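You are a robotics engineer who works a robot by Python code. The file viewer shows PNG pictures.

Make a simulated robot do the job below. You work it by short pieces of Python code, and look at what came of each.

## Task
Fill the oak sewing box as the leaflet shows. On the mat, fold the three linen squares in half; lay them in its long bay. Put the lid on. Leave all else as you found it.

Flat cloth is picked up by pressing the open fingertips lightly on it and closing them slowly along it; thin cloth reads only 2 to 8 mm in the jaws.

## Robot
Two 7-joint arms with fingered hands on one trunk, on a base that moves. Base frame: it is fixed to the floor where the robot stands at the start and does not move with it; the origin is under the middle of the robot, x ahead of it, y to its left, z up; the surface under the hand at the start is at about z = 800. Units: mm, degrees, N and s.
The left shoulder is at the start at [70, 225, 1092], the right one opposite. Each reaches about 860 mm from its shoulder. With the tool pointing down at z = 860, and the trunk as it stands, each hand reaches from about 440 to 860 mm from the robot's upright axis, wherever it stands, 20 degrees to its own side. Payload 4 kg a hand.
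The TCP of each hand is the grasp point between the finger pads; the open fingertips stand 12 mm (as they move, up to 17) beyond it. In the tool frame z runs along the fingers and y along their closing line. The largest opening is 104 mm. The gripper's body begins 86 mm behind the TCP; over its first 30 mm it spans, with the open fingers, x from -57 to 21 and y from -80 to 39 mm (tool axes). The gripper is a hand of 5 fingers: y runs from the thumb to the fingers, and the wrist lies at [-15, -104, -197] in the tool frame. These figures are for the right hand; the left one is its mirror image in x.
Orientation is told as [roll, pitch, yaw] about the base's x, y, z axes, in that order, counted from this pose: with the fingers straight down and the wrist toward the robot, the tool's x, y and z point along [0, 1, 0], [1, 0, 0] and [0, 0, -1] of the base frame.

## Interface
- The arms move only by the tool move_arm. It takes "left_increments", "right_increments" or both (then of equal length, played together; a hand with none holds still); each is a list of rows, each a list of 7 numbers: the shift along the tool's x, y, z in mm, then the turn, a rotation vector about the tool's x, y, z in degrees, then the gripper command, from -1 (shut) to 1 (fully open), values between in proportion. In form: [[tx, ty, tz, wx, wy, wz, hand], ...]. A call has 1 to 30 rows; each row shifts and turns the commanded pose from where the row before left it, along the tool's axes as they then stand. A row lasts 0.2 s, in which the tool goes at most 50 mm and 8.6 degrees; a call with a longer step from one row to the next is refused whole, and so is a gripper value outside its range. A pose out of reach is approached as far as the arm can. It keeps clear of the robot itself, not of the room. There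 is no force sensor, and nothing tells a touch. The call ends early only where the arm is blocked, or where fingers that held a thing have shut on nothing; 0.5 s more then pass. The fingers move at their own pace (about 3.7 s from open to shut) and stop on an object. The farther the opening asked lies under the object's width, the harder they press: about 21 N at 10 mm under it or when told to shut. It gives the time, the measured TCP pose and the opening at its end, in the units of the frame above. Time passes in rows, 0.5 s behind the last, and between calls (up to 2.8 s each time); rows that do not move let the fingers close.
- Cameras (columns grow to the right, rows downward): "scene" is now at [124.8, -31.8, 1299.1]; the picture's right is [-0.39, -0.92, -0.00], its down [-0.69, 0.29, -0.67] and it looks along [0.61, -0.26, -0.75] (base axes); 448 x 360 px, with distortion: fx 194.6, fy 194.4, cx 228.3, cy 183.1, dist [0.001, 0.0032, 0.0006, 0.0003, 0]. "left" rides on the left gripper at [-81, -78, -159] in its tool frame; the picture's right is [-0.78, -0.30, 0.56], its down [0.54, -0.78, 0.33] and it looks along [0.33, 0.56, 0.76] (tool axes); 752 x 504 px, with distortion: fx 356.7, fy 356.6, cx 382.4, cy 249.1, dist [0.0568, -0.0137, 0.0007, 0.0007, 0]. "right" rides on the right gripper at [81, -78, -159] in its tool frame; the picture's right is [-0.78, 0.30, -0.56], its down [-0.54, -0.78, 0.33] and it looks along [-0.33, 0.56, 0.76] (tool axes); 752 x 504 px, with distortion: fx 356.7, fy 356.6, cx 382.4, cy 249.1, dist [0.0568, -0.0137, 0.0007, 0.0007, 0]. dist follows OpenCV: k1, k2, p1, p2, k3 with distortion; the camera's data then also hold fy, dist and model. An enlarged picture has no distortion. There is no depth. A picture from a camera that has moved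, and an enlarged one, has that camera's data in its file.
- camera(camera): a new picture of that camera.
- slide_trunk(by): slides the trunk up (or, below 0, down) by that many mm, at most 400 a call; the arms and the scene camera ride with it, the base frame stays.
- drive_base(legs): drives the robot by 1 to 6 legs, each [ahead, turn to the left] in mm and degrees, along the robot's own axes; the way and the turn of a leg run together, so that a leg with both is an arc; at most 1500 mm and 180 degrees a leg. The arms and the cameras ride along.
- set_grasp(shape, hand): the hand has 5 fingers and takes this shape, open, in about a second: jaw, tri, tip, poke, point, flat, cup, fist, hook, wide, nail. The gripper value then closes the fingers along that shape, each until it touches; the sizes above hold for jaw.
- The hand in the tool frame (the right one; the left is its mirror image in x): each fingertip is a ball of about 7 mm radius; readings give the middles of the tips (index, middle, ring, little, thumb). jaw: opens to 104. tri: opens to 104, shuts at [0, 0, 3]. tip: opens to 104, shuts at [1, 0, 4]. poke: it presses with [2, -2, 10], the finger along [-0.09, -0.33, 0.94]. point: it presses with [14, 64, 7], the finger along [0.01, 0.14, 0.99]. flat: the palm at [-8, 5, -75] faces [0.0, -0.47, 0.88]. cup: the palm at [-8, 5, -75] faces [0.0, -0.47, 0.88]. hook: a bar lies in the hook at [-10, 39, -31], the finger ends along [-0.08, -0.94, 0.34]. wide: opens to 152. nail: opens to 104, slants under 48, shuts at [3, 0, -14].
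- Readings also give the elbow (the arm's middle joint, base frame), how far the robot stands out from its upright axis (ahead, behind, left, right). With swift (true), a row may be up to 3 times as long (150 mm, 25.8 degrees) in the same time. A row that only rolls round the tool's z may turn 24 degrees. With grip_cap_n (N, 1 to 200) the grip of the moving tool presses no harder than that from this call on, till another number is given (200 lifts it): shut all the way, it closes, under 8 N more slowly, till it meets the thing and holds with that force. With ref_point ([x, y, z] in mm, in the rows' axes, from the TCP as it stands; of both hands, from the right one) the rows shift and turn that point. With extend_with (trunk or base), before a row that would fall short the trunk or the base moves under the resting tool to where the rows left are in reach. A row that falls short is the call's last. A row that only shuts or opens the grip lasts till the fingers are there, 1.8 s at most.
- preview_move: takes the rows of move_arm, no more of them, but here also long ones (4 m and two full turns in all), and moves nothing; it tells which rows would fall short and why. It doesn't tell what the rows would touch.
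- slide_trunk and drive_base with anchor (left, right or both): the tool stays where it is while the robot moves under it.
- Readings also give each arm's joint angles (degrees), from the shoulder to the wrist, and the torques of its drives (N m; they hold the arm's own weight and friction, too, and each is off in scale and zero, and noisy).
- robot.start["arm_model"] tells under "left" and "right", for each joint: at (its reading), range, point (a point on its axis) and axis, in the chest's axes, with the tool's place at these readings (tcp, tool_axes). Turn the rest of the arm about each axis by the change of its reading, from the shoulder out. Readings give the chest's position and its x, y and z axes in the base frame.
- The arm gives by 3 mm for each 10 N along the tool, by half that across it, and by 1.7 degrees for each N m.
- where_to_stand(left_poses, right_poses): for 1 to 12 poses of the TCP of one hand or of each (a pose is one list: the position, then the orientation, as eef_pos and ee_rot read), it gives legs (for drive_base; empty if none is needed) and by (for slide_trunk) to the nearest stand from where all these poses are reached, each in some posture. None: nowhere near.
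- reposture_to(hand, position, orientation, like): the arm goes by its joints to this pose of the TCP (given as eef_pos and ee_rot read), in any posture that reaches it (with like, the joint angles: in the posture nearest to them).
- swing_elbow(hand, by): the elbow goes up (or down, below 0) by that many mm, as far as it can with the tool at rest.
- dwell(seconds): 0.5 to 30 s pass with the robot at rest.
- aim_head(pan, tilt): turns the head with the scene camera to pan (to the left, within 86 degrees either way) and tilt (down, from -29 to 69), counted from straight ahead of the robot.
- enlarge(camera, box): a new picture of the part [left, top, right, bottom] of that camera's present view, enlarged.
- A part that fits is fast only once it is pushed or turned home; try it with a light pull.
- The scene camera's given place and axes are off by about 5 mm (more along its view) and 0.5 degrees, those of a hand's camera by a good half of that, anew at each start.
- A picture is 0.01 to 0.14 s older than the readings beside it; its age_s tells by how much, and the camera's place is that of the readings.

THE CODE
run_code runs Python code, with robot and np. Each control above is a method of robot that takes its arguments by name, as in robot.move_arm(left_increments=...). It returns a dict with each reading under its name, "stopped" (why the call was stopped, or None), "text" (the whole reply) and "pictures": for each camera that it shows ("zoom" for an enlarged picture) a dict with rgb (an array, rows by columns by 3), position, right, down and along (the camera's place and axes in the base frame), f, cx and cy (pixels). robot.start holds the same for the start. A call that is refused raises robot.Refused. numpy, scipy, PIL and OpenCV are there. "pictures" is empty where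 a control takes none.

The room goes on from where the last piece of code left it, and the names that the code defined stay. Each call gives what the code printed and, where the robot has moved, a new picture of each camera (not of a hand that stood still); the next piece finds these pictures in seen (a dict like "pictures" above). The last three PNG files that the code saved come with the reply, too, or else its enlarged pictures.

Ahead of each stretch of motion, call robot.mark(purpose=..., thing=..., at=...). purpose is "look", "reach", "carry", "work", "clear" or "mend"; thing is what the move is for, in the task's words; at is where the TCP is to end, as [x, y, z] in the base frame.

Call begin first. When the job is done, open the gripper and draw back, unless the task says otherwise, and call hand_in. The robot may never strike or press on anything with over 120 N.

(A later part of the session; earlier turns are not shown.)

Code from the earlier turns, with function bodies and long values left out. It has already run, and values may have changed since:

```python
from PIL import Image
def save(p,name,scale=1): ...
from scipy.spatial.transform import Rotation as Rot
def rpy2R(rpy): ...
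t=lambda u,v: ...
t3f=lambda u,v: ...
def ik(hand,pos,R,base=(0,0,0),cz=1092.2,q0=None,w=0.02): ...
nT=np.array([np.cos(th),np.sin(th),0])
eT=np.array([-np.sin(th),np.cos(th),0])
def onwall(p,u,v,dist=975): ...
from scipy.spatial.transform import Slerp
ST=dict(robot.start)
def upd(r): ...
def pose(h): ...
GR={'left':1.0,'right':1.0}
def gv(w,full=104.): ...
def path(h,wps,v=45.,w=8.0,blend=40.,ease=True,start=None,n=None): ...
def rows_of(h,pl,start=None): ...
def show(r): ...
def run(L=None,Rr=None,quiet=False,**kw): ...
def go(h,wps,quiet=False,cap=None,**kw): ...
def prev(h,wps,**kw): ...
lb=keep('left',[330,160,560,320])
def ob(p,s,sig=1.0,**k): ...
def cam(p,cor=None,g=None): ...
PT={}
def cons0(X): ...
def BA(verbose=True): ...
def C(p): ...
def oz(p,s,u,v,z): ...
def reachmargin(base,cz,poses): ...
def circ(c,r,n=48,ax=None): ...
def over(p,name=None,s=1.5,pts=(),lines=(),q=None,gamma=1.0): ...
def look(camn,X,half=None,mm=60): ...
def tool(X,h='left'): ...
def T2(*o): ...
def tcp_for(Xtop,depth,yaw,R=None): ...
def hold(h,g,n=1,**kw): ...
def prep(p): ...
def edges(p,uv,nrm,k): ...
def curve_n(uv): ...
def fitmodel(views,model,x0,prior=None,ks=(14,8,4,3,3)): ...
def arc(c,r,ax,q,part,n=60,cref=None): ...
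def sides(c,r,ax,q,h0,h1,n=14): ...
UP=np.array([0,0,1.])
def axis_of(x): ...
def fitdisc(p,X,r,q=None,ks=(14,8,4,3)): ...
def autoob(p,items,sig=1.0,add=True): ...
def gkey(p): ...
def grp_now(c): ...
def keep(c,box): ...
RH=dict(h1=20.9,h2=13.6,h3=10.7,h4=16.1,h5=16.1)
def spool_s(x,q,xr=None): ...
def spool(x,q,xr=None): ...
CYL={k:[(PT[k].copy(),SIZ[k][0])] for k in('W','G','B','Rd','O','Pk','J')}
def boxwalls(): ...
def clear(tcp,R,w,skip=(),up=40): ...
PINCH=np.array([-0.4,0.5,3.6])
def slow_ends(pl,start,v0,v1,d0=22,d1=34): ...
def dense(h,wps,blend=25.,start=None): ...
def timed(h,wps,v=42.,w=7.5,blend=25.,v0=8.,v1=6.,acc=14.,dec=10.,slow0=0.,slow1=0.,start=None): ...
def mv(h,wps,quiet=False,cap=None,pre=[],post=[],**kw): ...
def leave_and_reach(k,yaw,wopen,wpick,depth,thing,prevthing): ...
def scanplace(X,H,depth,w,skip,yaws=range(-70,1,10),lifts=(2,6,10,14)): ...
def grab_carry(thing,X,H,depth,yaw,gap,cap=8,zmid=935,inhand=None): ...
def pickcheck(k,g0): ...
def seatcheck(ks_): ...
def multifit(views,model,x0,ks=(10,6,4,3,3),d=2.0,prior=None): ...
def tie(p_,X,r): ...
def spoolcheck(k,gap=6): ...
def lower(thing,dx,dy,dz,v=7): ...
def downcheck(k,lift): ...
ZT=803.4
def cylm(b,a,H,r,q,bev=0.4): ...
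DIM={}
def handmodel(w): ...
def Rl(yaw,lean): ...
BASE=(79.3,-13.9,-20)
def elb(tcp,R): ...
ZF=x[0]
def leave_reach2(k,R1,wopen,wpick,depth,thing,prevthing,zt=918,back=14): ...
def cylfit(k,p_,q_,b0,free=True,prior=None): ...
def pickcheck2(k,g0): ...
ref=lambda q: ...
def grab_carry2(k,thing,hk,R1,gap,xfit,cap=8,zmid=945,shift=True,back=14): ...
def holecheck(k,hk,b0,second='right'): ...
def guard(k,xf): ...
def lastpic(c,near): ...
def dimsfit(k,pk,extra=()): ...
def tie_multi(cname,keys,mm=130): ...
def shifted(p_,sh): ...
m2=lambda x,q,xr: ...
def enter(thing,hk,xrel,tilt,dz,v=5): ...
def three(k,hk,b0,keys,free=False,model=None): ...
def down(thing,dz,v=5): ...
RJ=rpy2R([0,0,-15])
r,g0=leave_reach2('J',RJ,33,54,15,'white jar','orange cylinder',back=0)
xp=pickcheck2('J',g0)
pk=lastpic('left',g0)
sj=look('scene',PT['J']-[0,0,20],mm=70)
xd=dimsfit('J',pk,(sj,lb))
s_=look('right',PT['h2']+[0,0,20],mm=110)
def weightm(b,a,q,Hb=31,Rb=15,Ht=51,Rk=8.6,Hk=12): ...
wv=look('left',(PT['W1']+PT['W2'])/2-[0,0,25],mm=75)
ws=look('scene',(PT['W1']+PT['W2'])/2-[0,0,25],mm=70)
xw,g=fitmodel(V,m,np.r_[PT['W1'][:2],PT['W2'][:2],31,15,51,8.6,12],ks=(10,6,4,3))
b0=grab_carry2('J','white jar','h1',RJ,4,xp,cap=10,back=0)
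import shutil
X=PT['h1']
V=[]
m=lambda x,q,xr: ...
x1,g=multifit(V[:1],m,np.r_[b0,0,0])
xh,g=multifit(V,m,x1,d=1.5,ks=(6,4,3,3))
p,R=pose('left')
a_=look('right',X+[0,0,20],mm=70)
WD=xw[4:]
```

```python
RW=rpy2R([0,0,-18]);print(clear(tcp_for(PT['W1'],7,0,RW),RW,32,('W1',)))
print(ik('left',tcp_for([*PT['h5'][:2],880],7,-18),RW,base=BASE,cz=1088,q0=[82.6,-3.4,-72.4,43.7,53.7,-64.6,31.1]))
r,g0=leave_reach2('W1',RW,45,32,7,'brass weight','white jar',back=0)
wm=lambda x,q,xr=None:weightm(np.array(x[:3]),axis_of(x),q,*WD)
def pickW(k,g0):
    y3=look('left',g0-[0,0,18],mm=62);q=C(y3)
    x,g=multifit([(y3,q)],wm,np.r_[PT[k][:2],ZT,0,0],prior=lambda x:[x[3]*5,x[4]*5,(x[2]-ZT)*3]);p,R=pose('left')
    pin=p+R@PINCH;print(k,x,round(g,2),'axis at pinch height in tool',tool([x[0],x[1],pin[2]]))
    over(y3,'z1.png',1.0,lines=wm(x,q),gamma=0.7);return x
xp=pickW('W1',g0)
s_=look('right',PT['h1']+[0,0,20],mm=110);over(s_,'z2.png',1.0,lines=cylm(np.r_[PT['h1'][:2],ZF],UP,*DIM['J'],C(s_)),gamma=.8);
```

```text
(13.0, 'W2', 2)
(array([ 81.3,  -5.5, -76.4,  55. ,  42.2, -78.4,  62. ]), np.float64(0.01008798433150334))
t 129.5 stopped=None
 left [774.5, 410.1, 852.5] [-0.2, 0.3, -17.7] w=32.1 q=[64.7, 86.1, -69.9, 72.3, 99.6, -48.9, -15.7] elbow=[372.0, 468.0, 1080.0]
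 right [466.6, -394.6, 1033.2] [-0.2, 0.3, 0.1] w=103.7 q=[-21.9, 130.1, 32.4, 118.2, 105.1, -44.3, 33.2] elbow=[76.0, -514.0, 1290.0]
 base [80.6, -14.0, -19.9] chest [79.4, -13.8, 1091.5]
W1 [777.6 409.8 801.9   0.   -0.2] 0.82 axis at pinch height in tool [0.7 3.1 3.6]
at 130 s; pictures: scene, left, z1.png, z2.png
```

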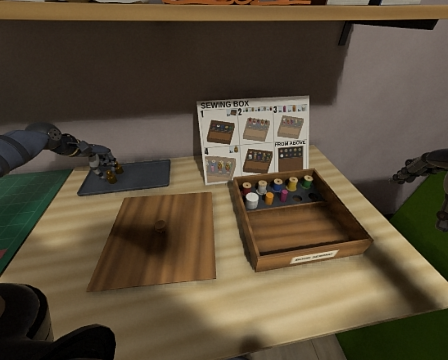

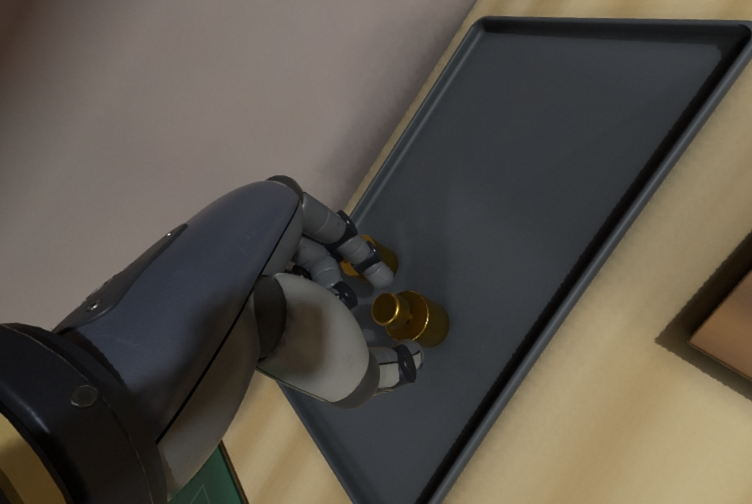

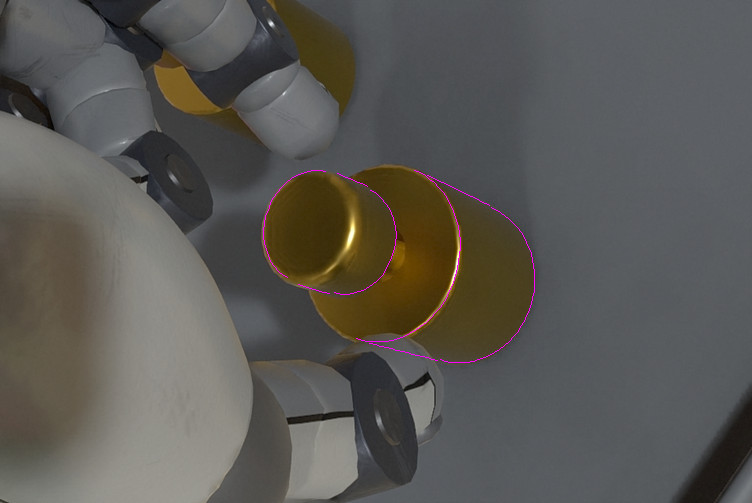

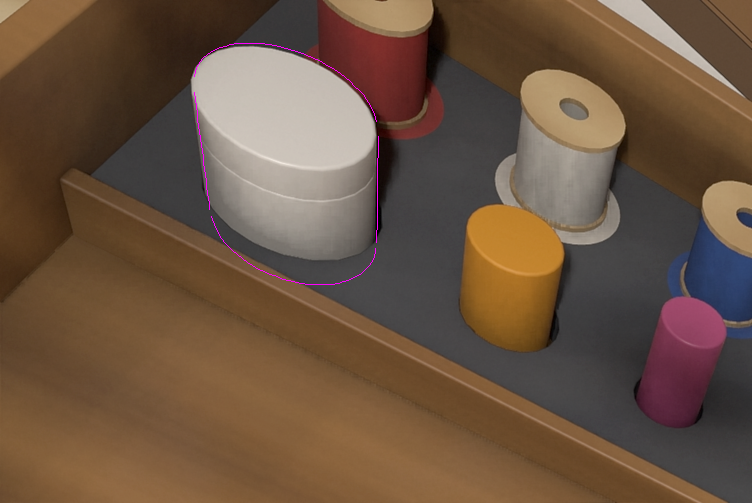

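```python
xp[:2]=(xp[:2]+PT['W1'][:2])/2;guard('W1',xp)
b0=grab_carry2('W1','brass weight','h5',RW,4.5,xp,cap=14,back=0)
def threeW(hk,b0,keys):
    X=PT[hk];V=[]
    for c,mm in(('left',62),('scene',60),('right',70)):
        sh=tie_multi(c,keys,mm=90) if keys else np.zeros(3)
        p_=look(c,X+[0,0,22],mm=mm);V.append((p_,shifted(p_,sh)))
    x1,g=multifit(V[:1],wm,np.r_[b0,0,0]);print('left only',x1[:3]-X,x1[3:],round(g,2),'expected z',round(b0[2]-X[2],1))
    xh,g=multifit(V,wm,x1,d=1.5,ks=(6,4,3,3));print('three',xh[:3]-X,xh[3:],round(g,2))
    for i,(p_,q_) in enumerate(V): over(p_,'z%d.png'%(i+1),1.8 if p_['cam']=='scene' else 1.1,lines=wm(xh,q_)+[circ(X,RH[hk])],q=q_,gamma=.6)
    return xh,V
xh,V=threeW('h5',b0,['h4'])
```

```text
width 12.2 depth 6.696529844149268
t 136.8 stopped=None
 left [682.7, -329.8, 873.3] [0.1, 0.1, -18.1] w=11.9 q=[85.9, -4.6, -86.1, 55.4, 50.9, -74.4, 66.0] elbow=[513.0, 18.0, 1067.0]
 right [466.9, -395.1, 1033.0] [-0.2, 0.3, 0.1] w=103.7 q=[-21.7, 130.1, 32.6, 118.0, 105.6, -44.6, 32.8] elbow=[76.0, -513.0, 1287.0]
 base [80.6, -14.0, -19.9] chest [79.6, -14.3, 1088.5]
 tie left [[0.5, 0.5, 0.0]]
 tie scene [[-0.4, 0.4, 0.0]]
 tie right [[-0.1, -0.1, 0.0]]
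left only [-1.2  0.4  2.8] [3.3 2.3] 0.77 expected z 2.1
three [-1.6  0.4  3.3] [0.5 0.7] 0.7
at 137 s; pictures: scene, left, z1.png, z2.png, z3.png
```

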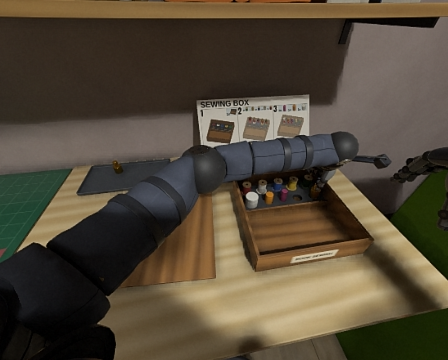

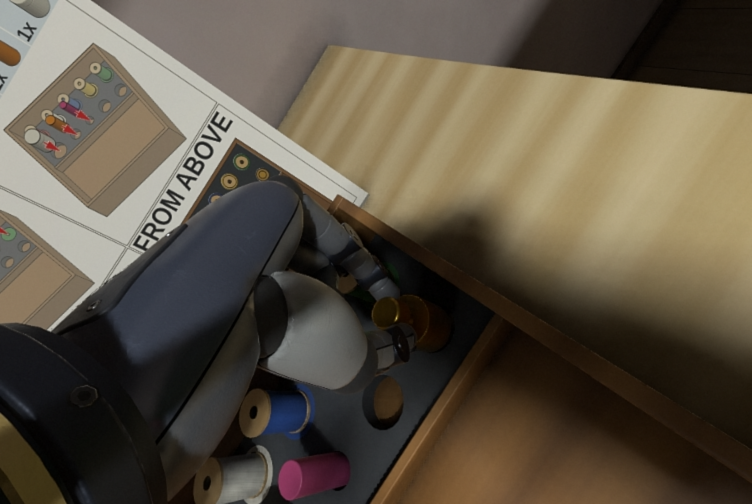

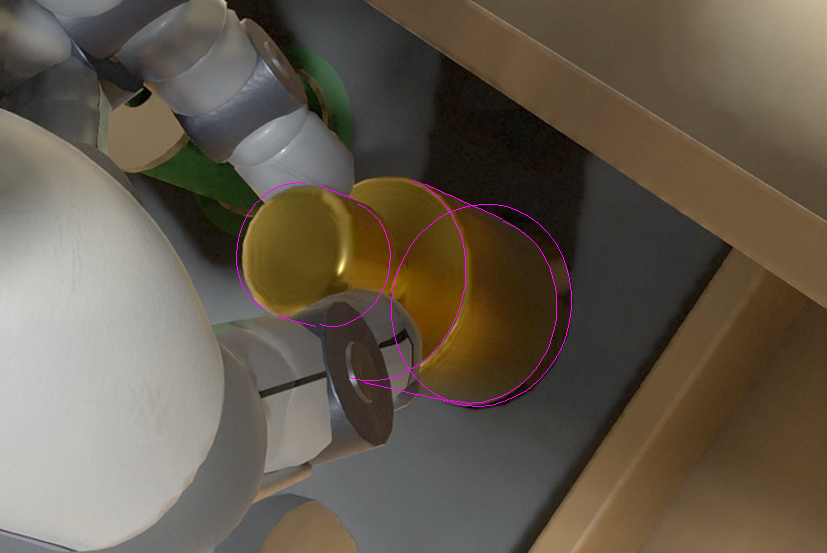

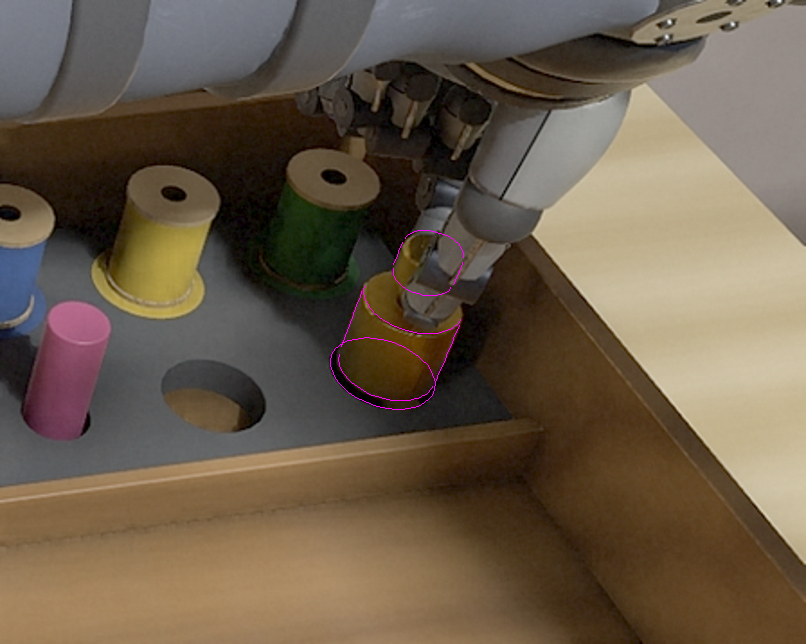

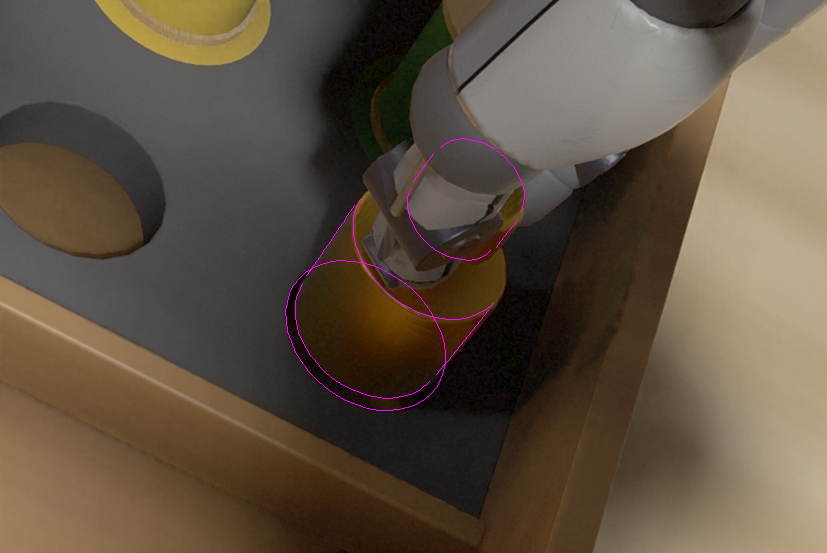

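```python
def weightm2(b,a,q,Hb,Rb,Ht,Rk,Hk,bk=1.8):
    t=b+Ht*a;s=b+Hb*a
    return [arc(t-.3*bk*a,Rk-.3*bk,a,q,'far',50),arc(b+.4*a,Rb-.25,a,q,'near',80),arc(s-.3*a,Rb-.25,a,q,'far',80),arc(t-(Hk-.3*bk)*a,Rk-.3*bk,a,q,'near',40)]+sides(b,Rb,a,q,3,Hb-3,14)+sides(b,Rk,a,q,Ht-Hk+3,Ht-3,6)
Vw=[(p_,C(p_)) for p_ in (wv,ws)]
m=lambda x,q,xr:weightm2(np.r_[x[:2],ZT],UP,q,*x[4:])+weightm2(np.r_[x[2:4],ZT],UP,q,*x[4:])
xw2,g=fitmodel(Vw,m,xw,ks=(6,4,3));print(np.round(xw2,2).tolist(),g);WD=xw2[4:]
wm=lambda x,q,xr=None:weightm2(np.array(x[:3]),axis_of(x),q,*WD)
X=PT['h5']
for VV in (V[:1],V):
    for dz in(1,3):
        xh,g=multifit(VV,wm,np.r_[X+[-1,0.4,dz],1,1],d=1.0,ks=(8,5,3,3));print(len(VV),xh[:3]-X,xh[3:],round(g,2))
for i,(p_,q_) in enumerate(V): over(p_,'z%d.png'%(i+1),2.5 if p_['cam']=='scene' else 1.5,lines=wm(xh,q_),q=q_,gamma=.45)
```

```text
[776.91, 409.15, 834.84, 408.32, 30.74, 14.77, 52.14, 9.02, 12.85] 0.8298887122416534
1 [-1.8  0.4  3.8] [-0.9 -0.1] 0.81
1 [-1.8  0.3  3.9] [-0.9 -0.1] 0.82
3 [-1.4  0.5  3.1] [-0.7  0. ] 0.71
3 [-1.4  0.5  3.2] [-0.7 -0. ] 0.71
at 137 s; pictures: z1.png, z2.png, z3.png
```

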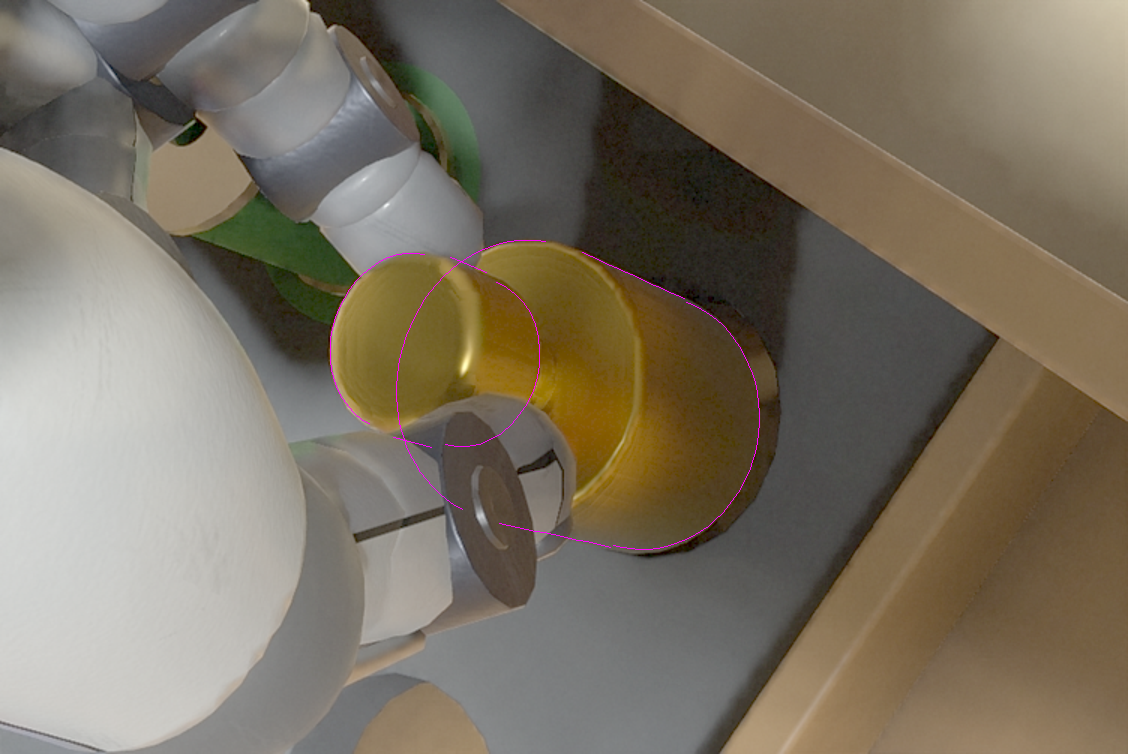

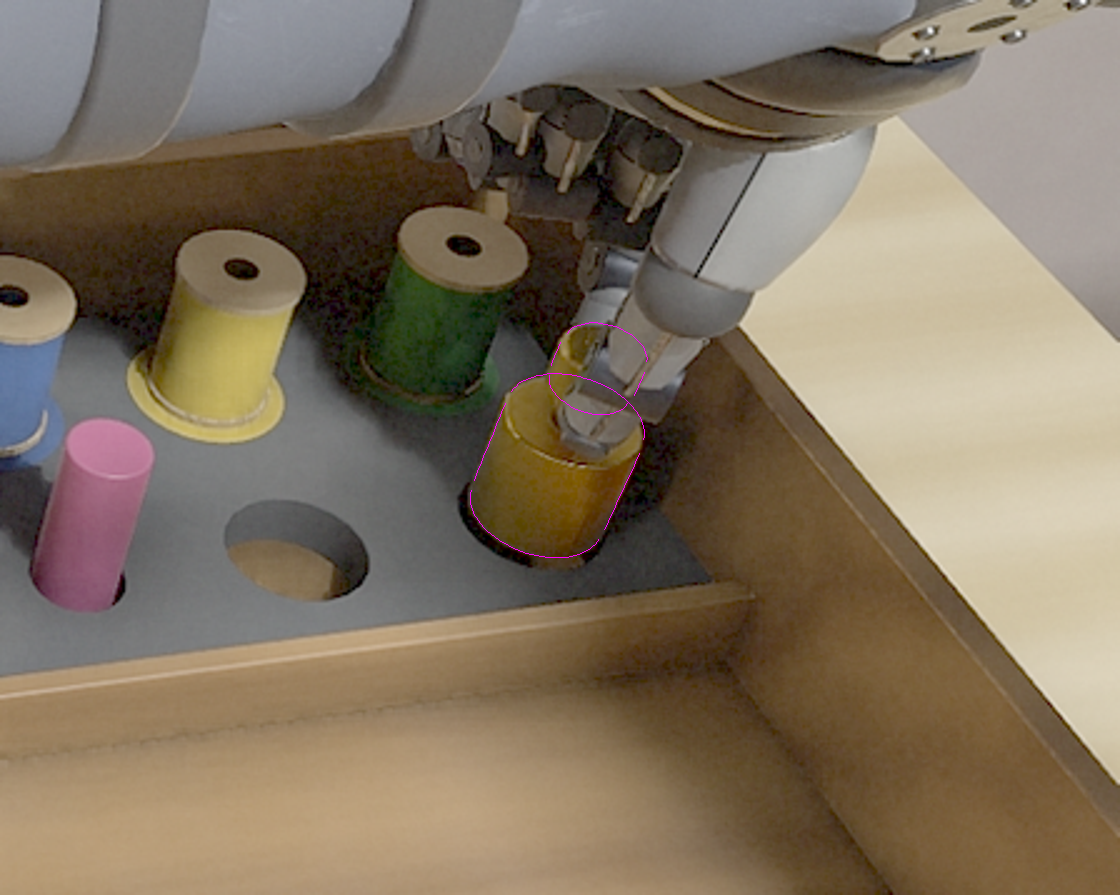

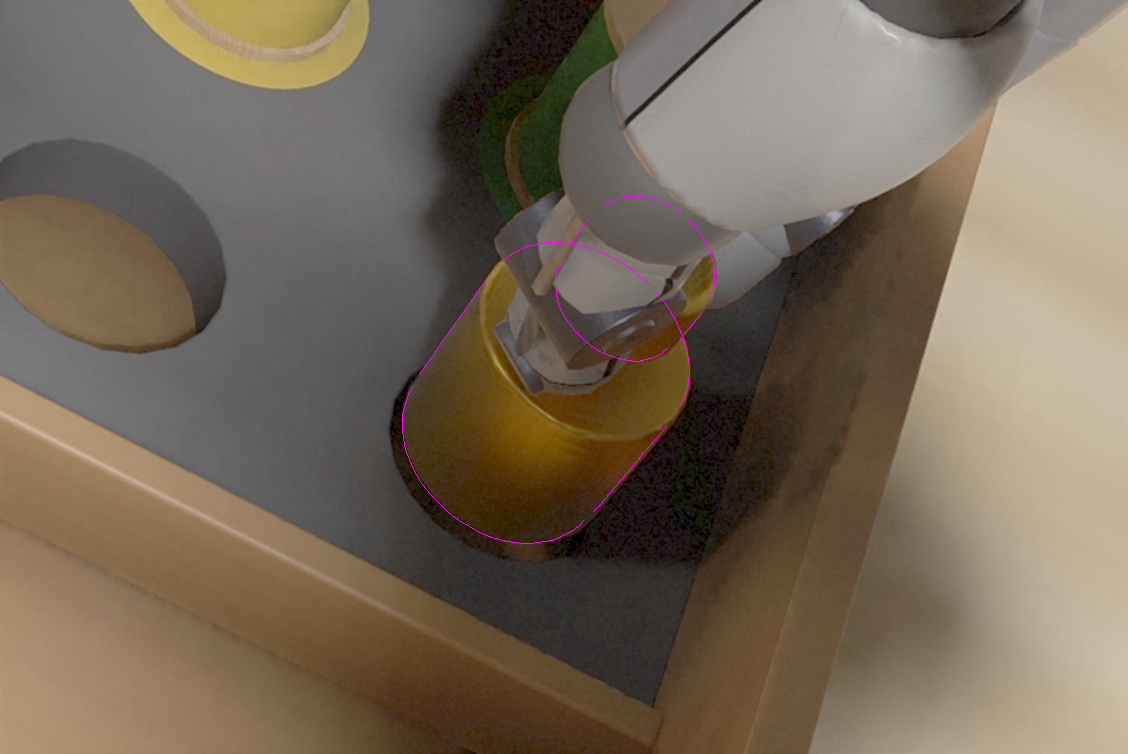

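```python
r=enter('brass weight','h5',[-1.2,0.5,3.0],(-0.4,0),15.3)
a_=look('right',X+[0,0,20],mm=70)
over(a_,'z1.png',1.2,lines=wm(np.r_[X[:2],ZF+0.8,0,0],C(a_))+[circ(X,RH['h5'])],gamma=.55)
CYL['W1']=[(np.r_[PT['h5'][:2],ZF+52],9),(np.r_[PT['h5'][:2],ZF+31],14.8)]
print([(y,clear(tcp_for(PT['W2'],7,y),rpy2R([0,0,y]),32,('W2',))) for y in(-30,-15,0,15)])
print([(y,clear(tcp_for([*PT['h4'][:2],ZF+52.2+1],6.5,y),rpy2R([0,0,y]),26,('W2',))) for y in(-50,-40,-30,-20,-10)])
```

```text
t 138.3 stopped=None
 left [683.3, -329.9, 858.7] [0.0, 0.1, -18.1] w=11.9 q=[84.5, -4.7, -86.5, 54.8, 49.8, -73.3, 66.3] elbow=[512.0, 18.0, 1058.0]
 right [466.7, -395.0, 1033.1] [-0.2, 0.3, 0.1] w=103.7 q=[-21.7, 130.1, 32.6, 118.0, 105.6, -44.7, 32.8] elbow=[76.0, -513.0, 1287.0]
 base [80.6, -14.0, -19.9] chest [79.5, -14.2, 1088.5]
[(-30, (16.8, 'wall', 21)), (-15, (23.8, 'wall', 21)), (0, (28.6, 'wall', 4)), (15, (27.0, 'wall', 4))]
[(-50, (13.0, 'Pk', 10)), (-40, (16.9, 'Pk', 10)), (-30, (15.9, 'Y', 2)), (-20, (11.7, 'Y', 2)), (-10, (8.2, 'Y', 2))]
at 138 s; pictures: scene, left, z1.png
```

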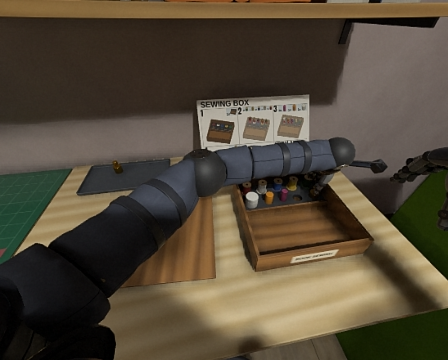

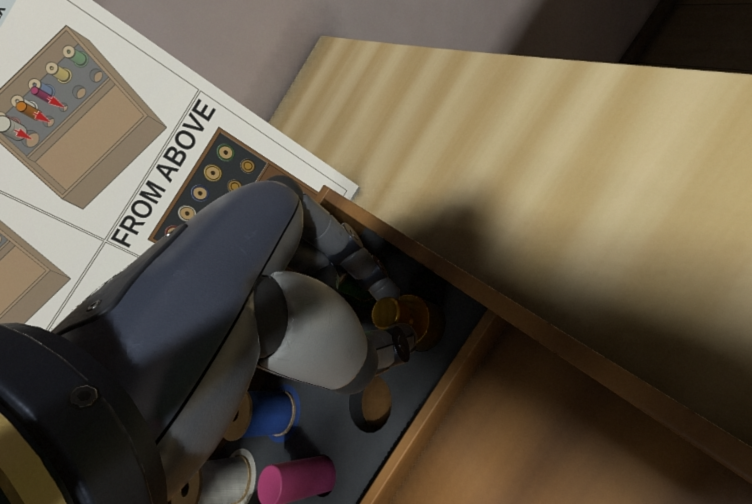

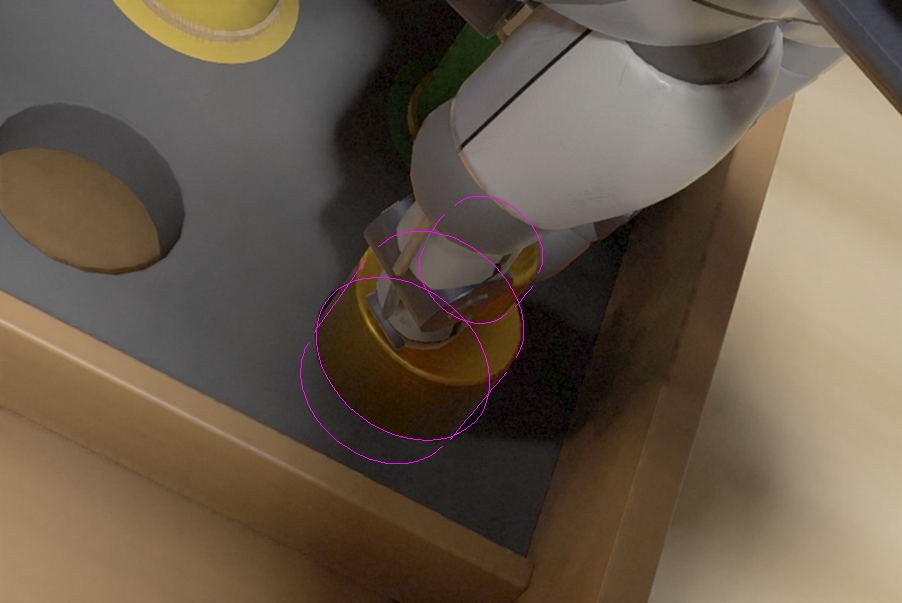

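```python
RW2=rpy2R([0,0,-12])
r,g0=leave_reach2('W2',RW2,26,32,7,'brass weight','brass weight',back=0)
xp=pickW('W2',g0)
s_=look('right',PT['h5']+[0,0,20],mm=90);over(s_,'z2.png',1.0,lines=wm(np.r_[PT['h5'][:2],ZF,0,0],C(s_)),gamma=.6);
```

```text
t 145.0 stopped=None
 left [834.1, 409.6, 853.7] [0.1, 0.3, -11.9] w=31.6 q=[74.1, 74.8, -75.3, 56.7, 94.8, -51.1, -13.4] elbow=[425.0, 433.0, 1068.0]
 right [466.7, -394.6, 1033.2] [-0.2, 0.3, 0.1] w=103.7 q=[-22.0, 130.1, 32.3, 118.3, 105.0, -44.2, 33.2] elbow=[76.0, -514.0, 1291.0]
 base [80.6, -14.0, -19.9] chest [79.4, -13.8, 1092.1]
W2 [835.1 408.3 804.4  -0.5  -0.2] 0.78 axis at pinch height in tool [-1.1  1.2  3.6]
at 145 s; pictures: scene, left, z1.png, z2.png
```

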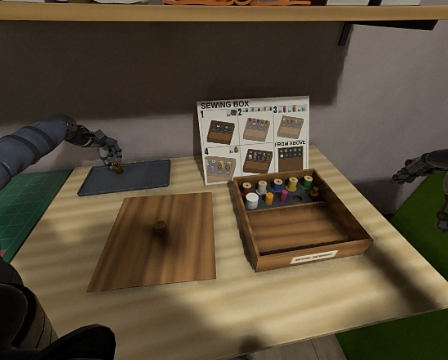

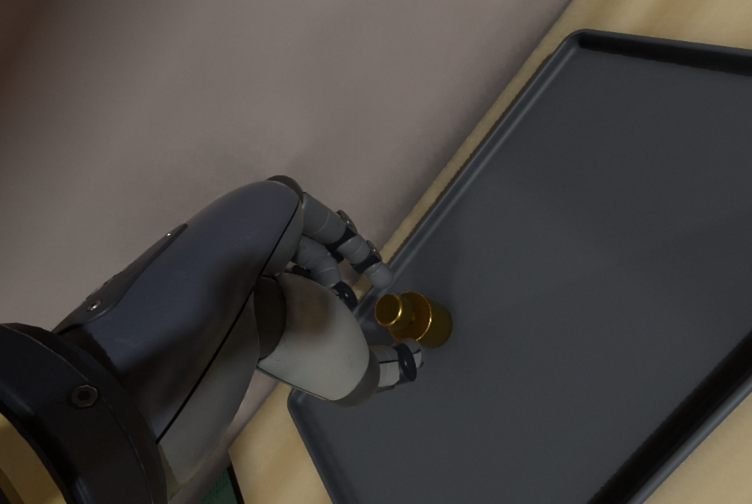

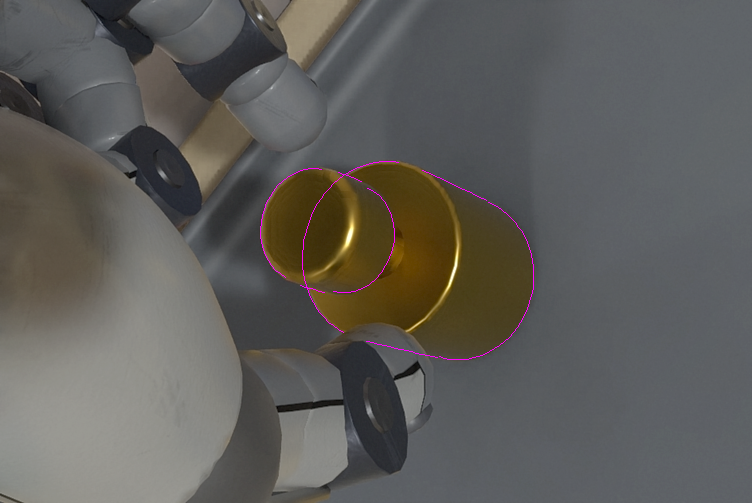

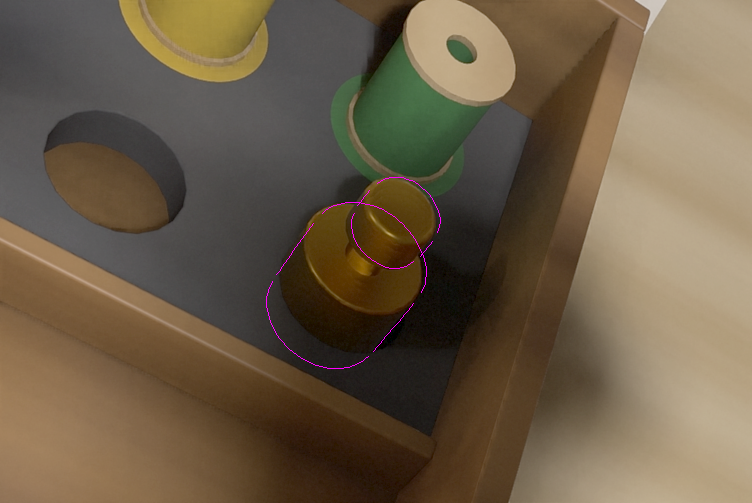

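```python
guard('W2',xp)
p,R=pose('left');RW3=rpy2R([0,0,-35])
hv=tcp_for(PT['h4']+[0,0,6+52.2],7.3,0,RW3)
robot.mark(purpose="carry", thing="brass weight", at=hv.tolist())
r=run([[-0.6,0.7,1.8,0,0,0,GR['left']],[0,0,0,0,0,0,-1]],quiet=True,grip_cap_n=14);print(r['left_grip_width'])
p,R=pose('left');depth=PT['W2'][2]-(p+R@PINCH)[2];print(depth)
wps=[(p+[0,0,22],None),([p[0]-10,p[1],937],None),([685,90,945],[0,0,-24]),([hv[0],hv[1],940],RW3),(hv,RW3)]
r=mv('left',wps,v=42,blend=26,v0=10,v1=7,slow0=8,slow1=5)
p,R=pose('left');b0=p+R@PINCH-[0,0,52.2-depth]
X=PT['h4'];V=[]
for c,mm in(('left',62),('scene',60),('right',70)):
    p_=look(c,X+[0,0,22],mm=mm);q_=C(p_)
    m=lambda x,q,xr:[arc(np.array([x[0],x[1],X[2]]),RH['h4'],UP,q,'near',90)]
    xx,g=fitmodel([(p_,q_)],m,X[:2],ks=(5,3,3));print(c,xx-X[:2],g)
    V.append((p_,shifted(p_,np.r_[X[:2]-xx,0] if np.linalg.norm(xx-X[:2])<1.5 else np.zeros(3))))
for VV in (V[:1],V):
    xh,g=multifit(VV,wm,np.r_[b0,0,0],d=1.5,ks=(8,5,3,3));print(len(VV),xh[:3]-X,xh[3:],round(g,2),b0[2]-X[2])
for i,(p_,q_) in enumerate(V): over(p_,'z%d.png'%(i+1),1.8 if p_['cam']=='scene' else 1.1,lines=wm(xh,q_)+[circ(X,RH['h4'])],q=q_,gamma=.55)
```

```text
13.5
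7.299322327002301
t 151.9 stopped=None
 left [673.8, -273.0, 877.2] [-0.1, 0.1, -35.1] w=13.5 q=[85.0, 11.5, -85.1, 75.8, 55.4, -68.9, 53.7] elbow=[544.0, 106.0, 1063.0]
 right [466.9, -395.0, 1033.0] [-0.2, 0.3, 0.1] w=103.7 q=[-21.7, 130.2, 32.4, 118.1, 105.5, -44.4, 32.9] elbow=[76.0, -513.0, 1289.0]
 base [80.6, -14.0, -19.9] chest [79.7, -14.2, 1089.5]
left [-0.  -0.2] 1.0
scene [-0.8  0.4] 0.9555555555555556
right [-0.3 -0.1] 0.9777777777777777
1 [0.6 0.1 9.6] [-0.5 -0.2] 0.81 6.776817020360113
3 [1.3 0.2 7.9] [ 0.3 -0.2] 0.72 6.776817020360113
at 152 s; pictures: scene, left, z1.png, z2.png, z3.png
```

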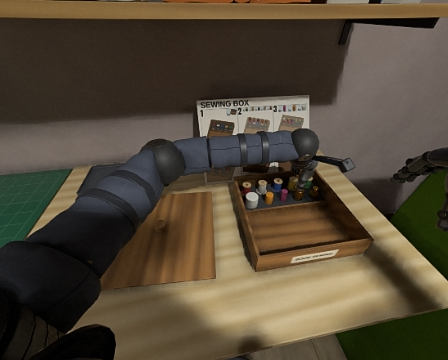

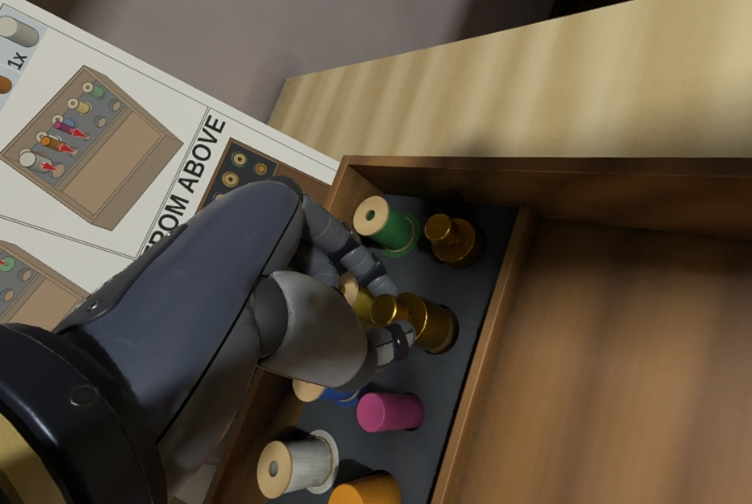

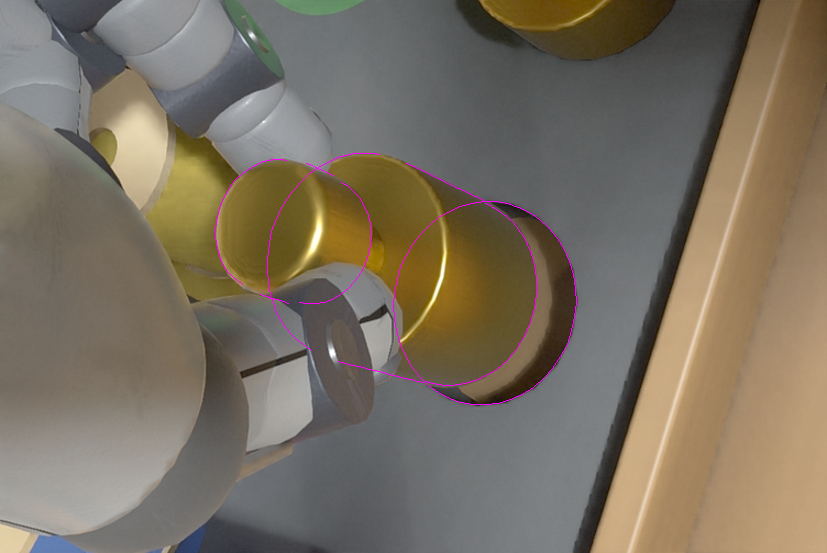

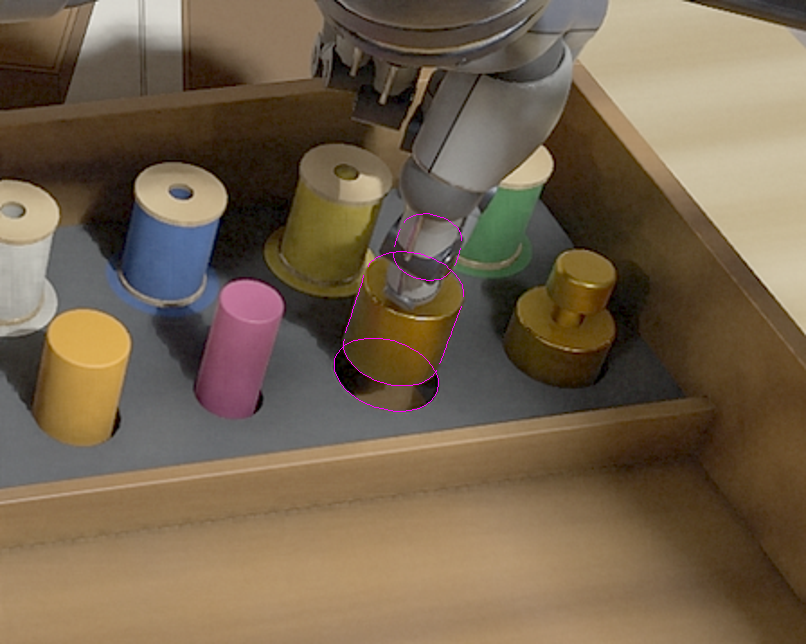

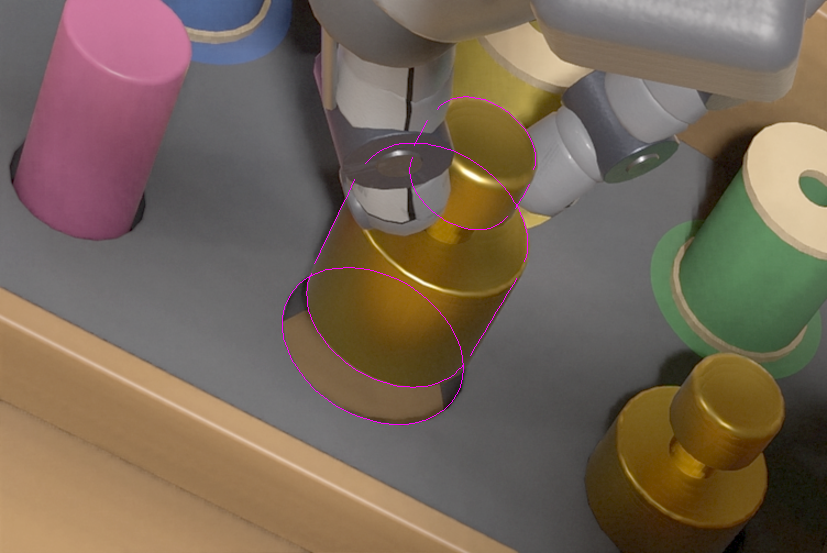

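```python
r=enter('brass weight','h4',[1.3,0.2,7.8],(0,0),20.0)
a_=look('right',X+[0,0,20],mm=70)
over(a_,'z1.png',1.2,lines=wm(np.r_[X[:2],ZF+0.8,0,0],C(a_))+[circ(X,RH['h4'])],gamma=.55)
bx=look('right',[570,-250,830],mm=230);bs=look('scene',[600,-230,840],mm=230);over(bx,'z2.png',1.5,gamma=.7);over(bs,'z3.png',2.5,gamma=.7);
```

```text
t 153.4 stopped=None
 left [672.9, -273.0, 857.8] [-0.1, 0.1, -35.1] w=13.5 q=[83.2, 11.5, -85.8, 75.7, 53.6, -67.6, 54.5] elbow=[543.0, 106.0, 1052.0]
 right [466.8, -395.0, 1033.0] [-0.2, 0.3, 0.1] w=103.7 q=[-21.7, 130.2, 32.4, 118.1, 105.5, -44.4, 32.9] elbow=[76.0, -513.0, 1289.0]
 base [80.6, -14.0, -19.9] chest [79.5, -14.2, 1089.5]
at 153 s; pictures: scene, left, z1.png, z2.png, z3.png
```

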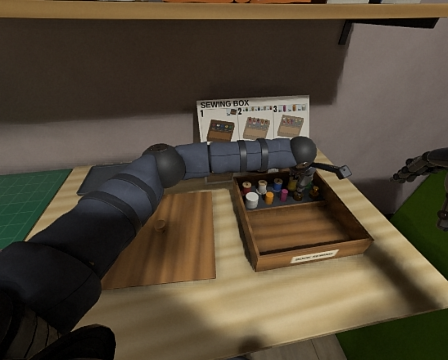

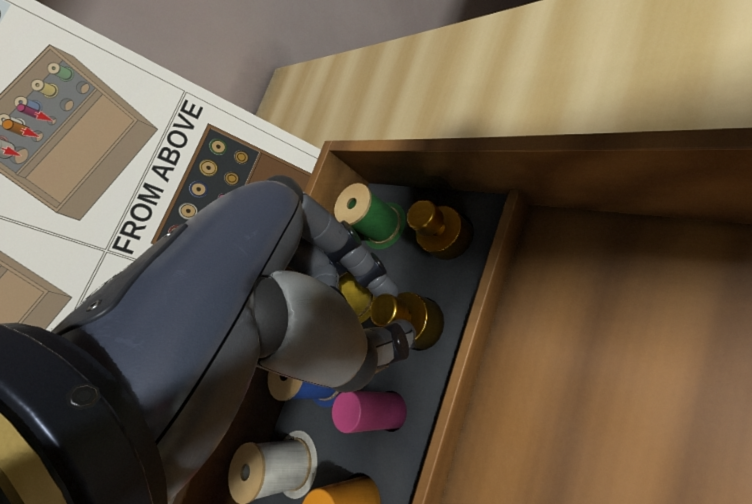

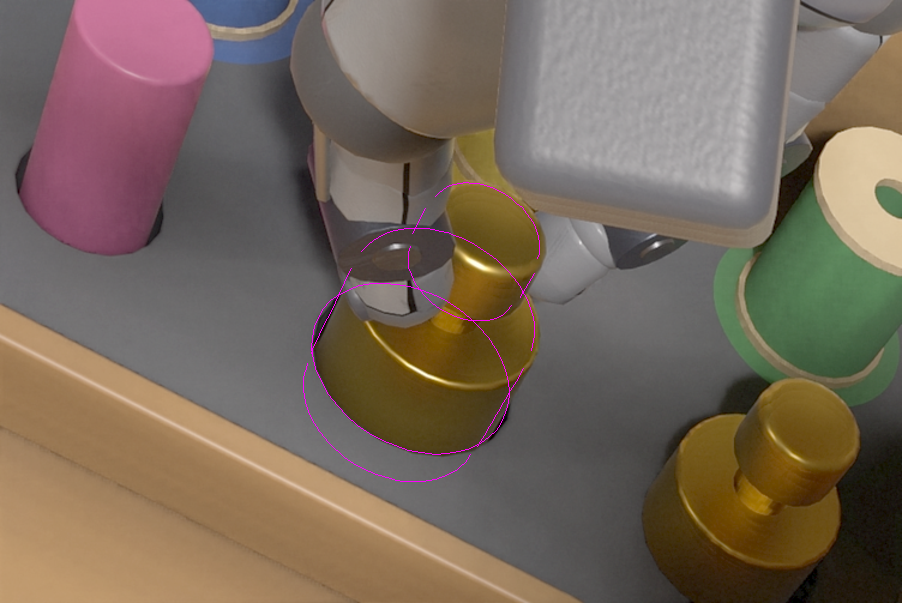

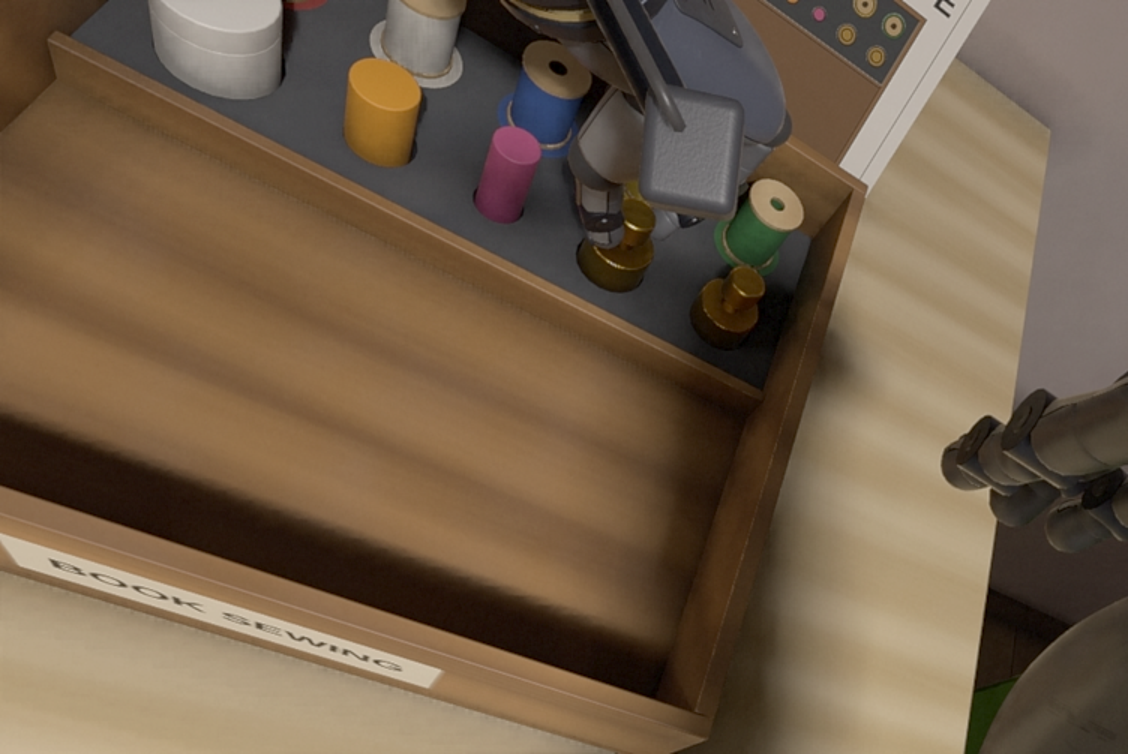

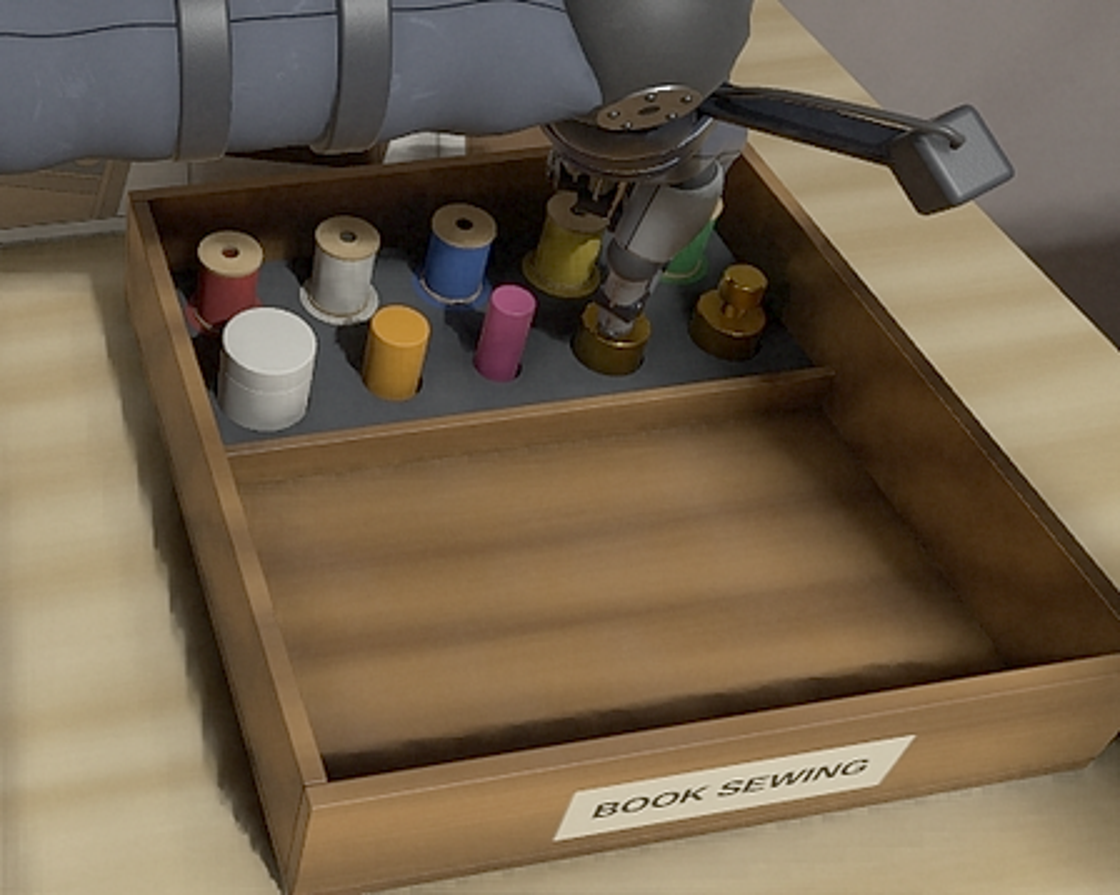

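```python
def ne(X): X=np.array(X);return np.array([X@nT,X@eT,X[2]]) if len(X)==3 else np.array([X@nT[:2],X@eT[:2]])
def W(n,e,z): return n*nT+e*eT+np.array([0,0,z])
ZR=PT['cfl'][2]
print('cfl',ne(PT['cfl']),'cfr',ne(PT['cfr']))
print('near-left outer',ne(oz(bs,2.5,302,787,ZR)),'inner',ne(oz(bs,2.5,327,780,ZR)))
print('near-right outer',ne(oz(bx,1.5,706,741,ZR)),'inner',ne(oz(bx,1.5,702,717,ZR)))
print('divider top L',T2((bs,2.5,226,447),(bx,1.5,56,33)),'R',T2((bs,2.5,833,372),(bx,1.5,762,397)))
print('divider top R ne',ne(T2((bs,2.5,833,372),(bx,1.5,762,397))[0]),'foot',ne(oz(bx,1.5,56,80,ZF)),ne(oz(bs,2.5,826,410,ZF)))
def rel(x,y,z,yaw=0,lean=0,hand='left'):
    c=np.array(ST['chest position']);ax=np.array(ST['chest axes'][0]);h=np.degrees(np.arctan2(ax[1],ax[0]));Rb=Rot.from_euler('z',h,degrees=True).as_matrix()
    return Rb@np.array([x,y,0.])+[c[0],c[1],z],Rl(h+yaw,lean)
pl_,Rl_=rel(470,250,970,-20);pr_,Rr_=rel(470,-250,970,20);print(pl_,pr_)
p,R=pose('left')
print(robot.preview_move(right_increments=rows_of('right',timed('right',[(pr_,Rr_)])))['text'])
print(robot.preview_move(left_increments=rows_of('left',timed('left',[([p[0],p[1],915],None),(pl_,Rl_)])))['text'])
```

```text
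cfl [ 710.1 -175.6  869.5] cfr [ 710.6 -480.4  869.6]
near-left outer [ 413.1 -174.2  869.5] inner [ 414.1 -182.7  869.5]
near-right outer [ 405.3 -480.4  869.5] inner [ 413.2 -476.3  869.5]
divider top L (array([598.9, -91.2, 842.7]), [0.6, 0.6]) R (array([ 653.8, -366.5,  829.7]), [0.4, 0.4])
divider top R ne [ 582.7 -471.4  829.7] foot [ 580.1 -183.2  808.9] [ 577.8 -473.   808.9]
[606.6  60.1 970. ] [ 435.7 -409.8  970. ]
every row is in reach
right fingertips at the last pose, as now bent (base frame): [[493.0, -404.0, 967.0], [494.0, -421.0, 966.0], [494.0, -438.0, 970.0], [492.0, -453.0, 989.0], [376.0, -410.0, 968.0]]
every row is in reach
left fingertips at the last pose, as now bent (base frame): [[615.0, 51.0, 965.0], [609.0, 68.0, 1027.0], [618.0, 82.0, 1035.0], [625.0, 93.0, 1040.0], [596.0, 69.0, 966.0]]
at 153 s; pictures: scene
```

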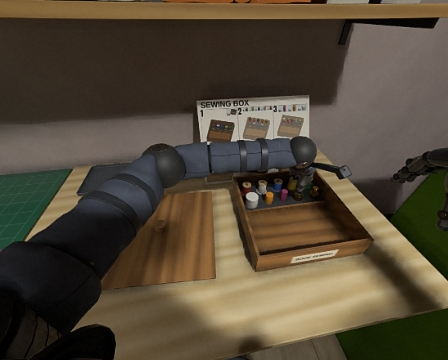

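```python
def both(wl_,wr_,quiet=False,cap=None,**kw):
    a=timed('left',wl_,**kw);b=timed('right',wr_,**kw);n=max(len(a),len(b))
    def stretch(h,pl):
        if len(pl)==n: return pl
        st=pose(h);A=[(st[0],st[1],GR[h])]+pl;t=np.linspace(0,1,len(A));ts=np.linspace(0,1,n+1)[1:]
        Ps=np.array([x[0] for x in A]);sl=Slerp(t,Rot.from_matrix(np.array([x[1] for x in A])));G=[x[2] for x in A]
        return [(np.array([np.interp(s,t,Ps[:,k]) for k in range(3)]),sl(s).as_matrix(),float(np.interp(s,t,G))) for s in ts]
    kw2={} if cap is None else dict(grip_cap_n=cap)
    return run(rows_of('left',stretch('left',a)),rows_of('right',stretch('right',b)),quiet,**kw2)
robot.mark(purpose="clear", thing="brass weight", at=pl_.tolist())
hold('left',gv(27),quiet=True)
upd(robot.set_grasp(shape='tip',hand='right'));GR['right']=gv(48)
p,R=pose('left')
r=both([([p[0],p[1],920],None,gv(27)),(pl_,Rl_,gv(48))],[(pr_,Rr_,gv(48))],v=44,v0=12,slow0=10)
fin=look('scene',[690,-220,840],mm=170);save(fin,'z1.png',2.5)
robot.mark(purpose="look", thing="floor room for the drive to the mat", at=pl_.tolist())
upd(robot.aim_head(pan=-86,tilt=35));SR=keep('scene',None);save(SR,'z2.png',2)
upd(robot.aim_head(pan=86,tilt=35));SL=keep('scene',None);save(SL,'z3.png',2)
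```

```text
t 158.9 stopped=None
 left [605.6, 60.6, 969.6] [-0.2, -0.2, -40.0] w=47.0 q=[88.2, 73.0, -72.5, 126.6, 78.2, -72.1, 35.6] elbow=[436.0, 426.0, 1094.0]
 right [435.9, -409.5, 969.8] [-0.1, 0.2, 0.1] w=48.3 q=[-21.3, 123.7, 23.2, 126.2, 91.3, -39.2, 39.2] elbow=[57.0, -533.0, 1262.0]
 base [80.6, -14.0, -19.9] chest [79.3, -14.0, 1091.5]
at 164 s; pictures: scene, right, left, z1.png, z2.png, z3.png
```

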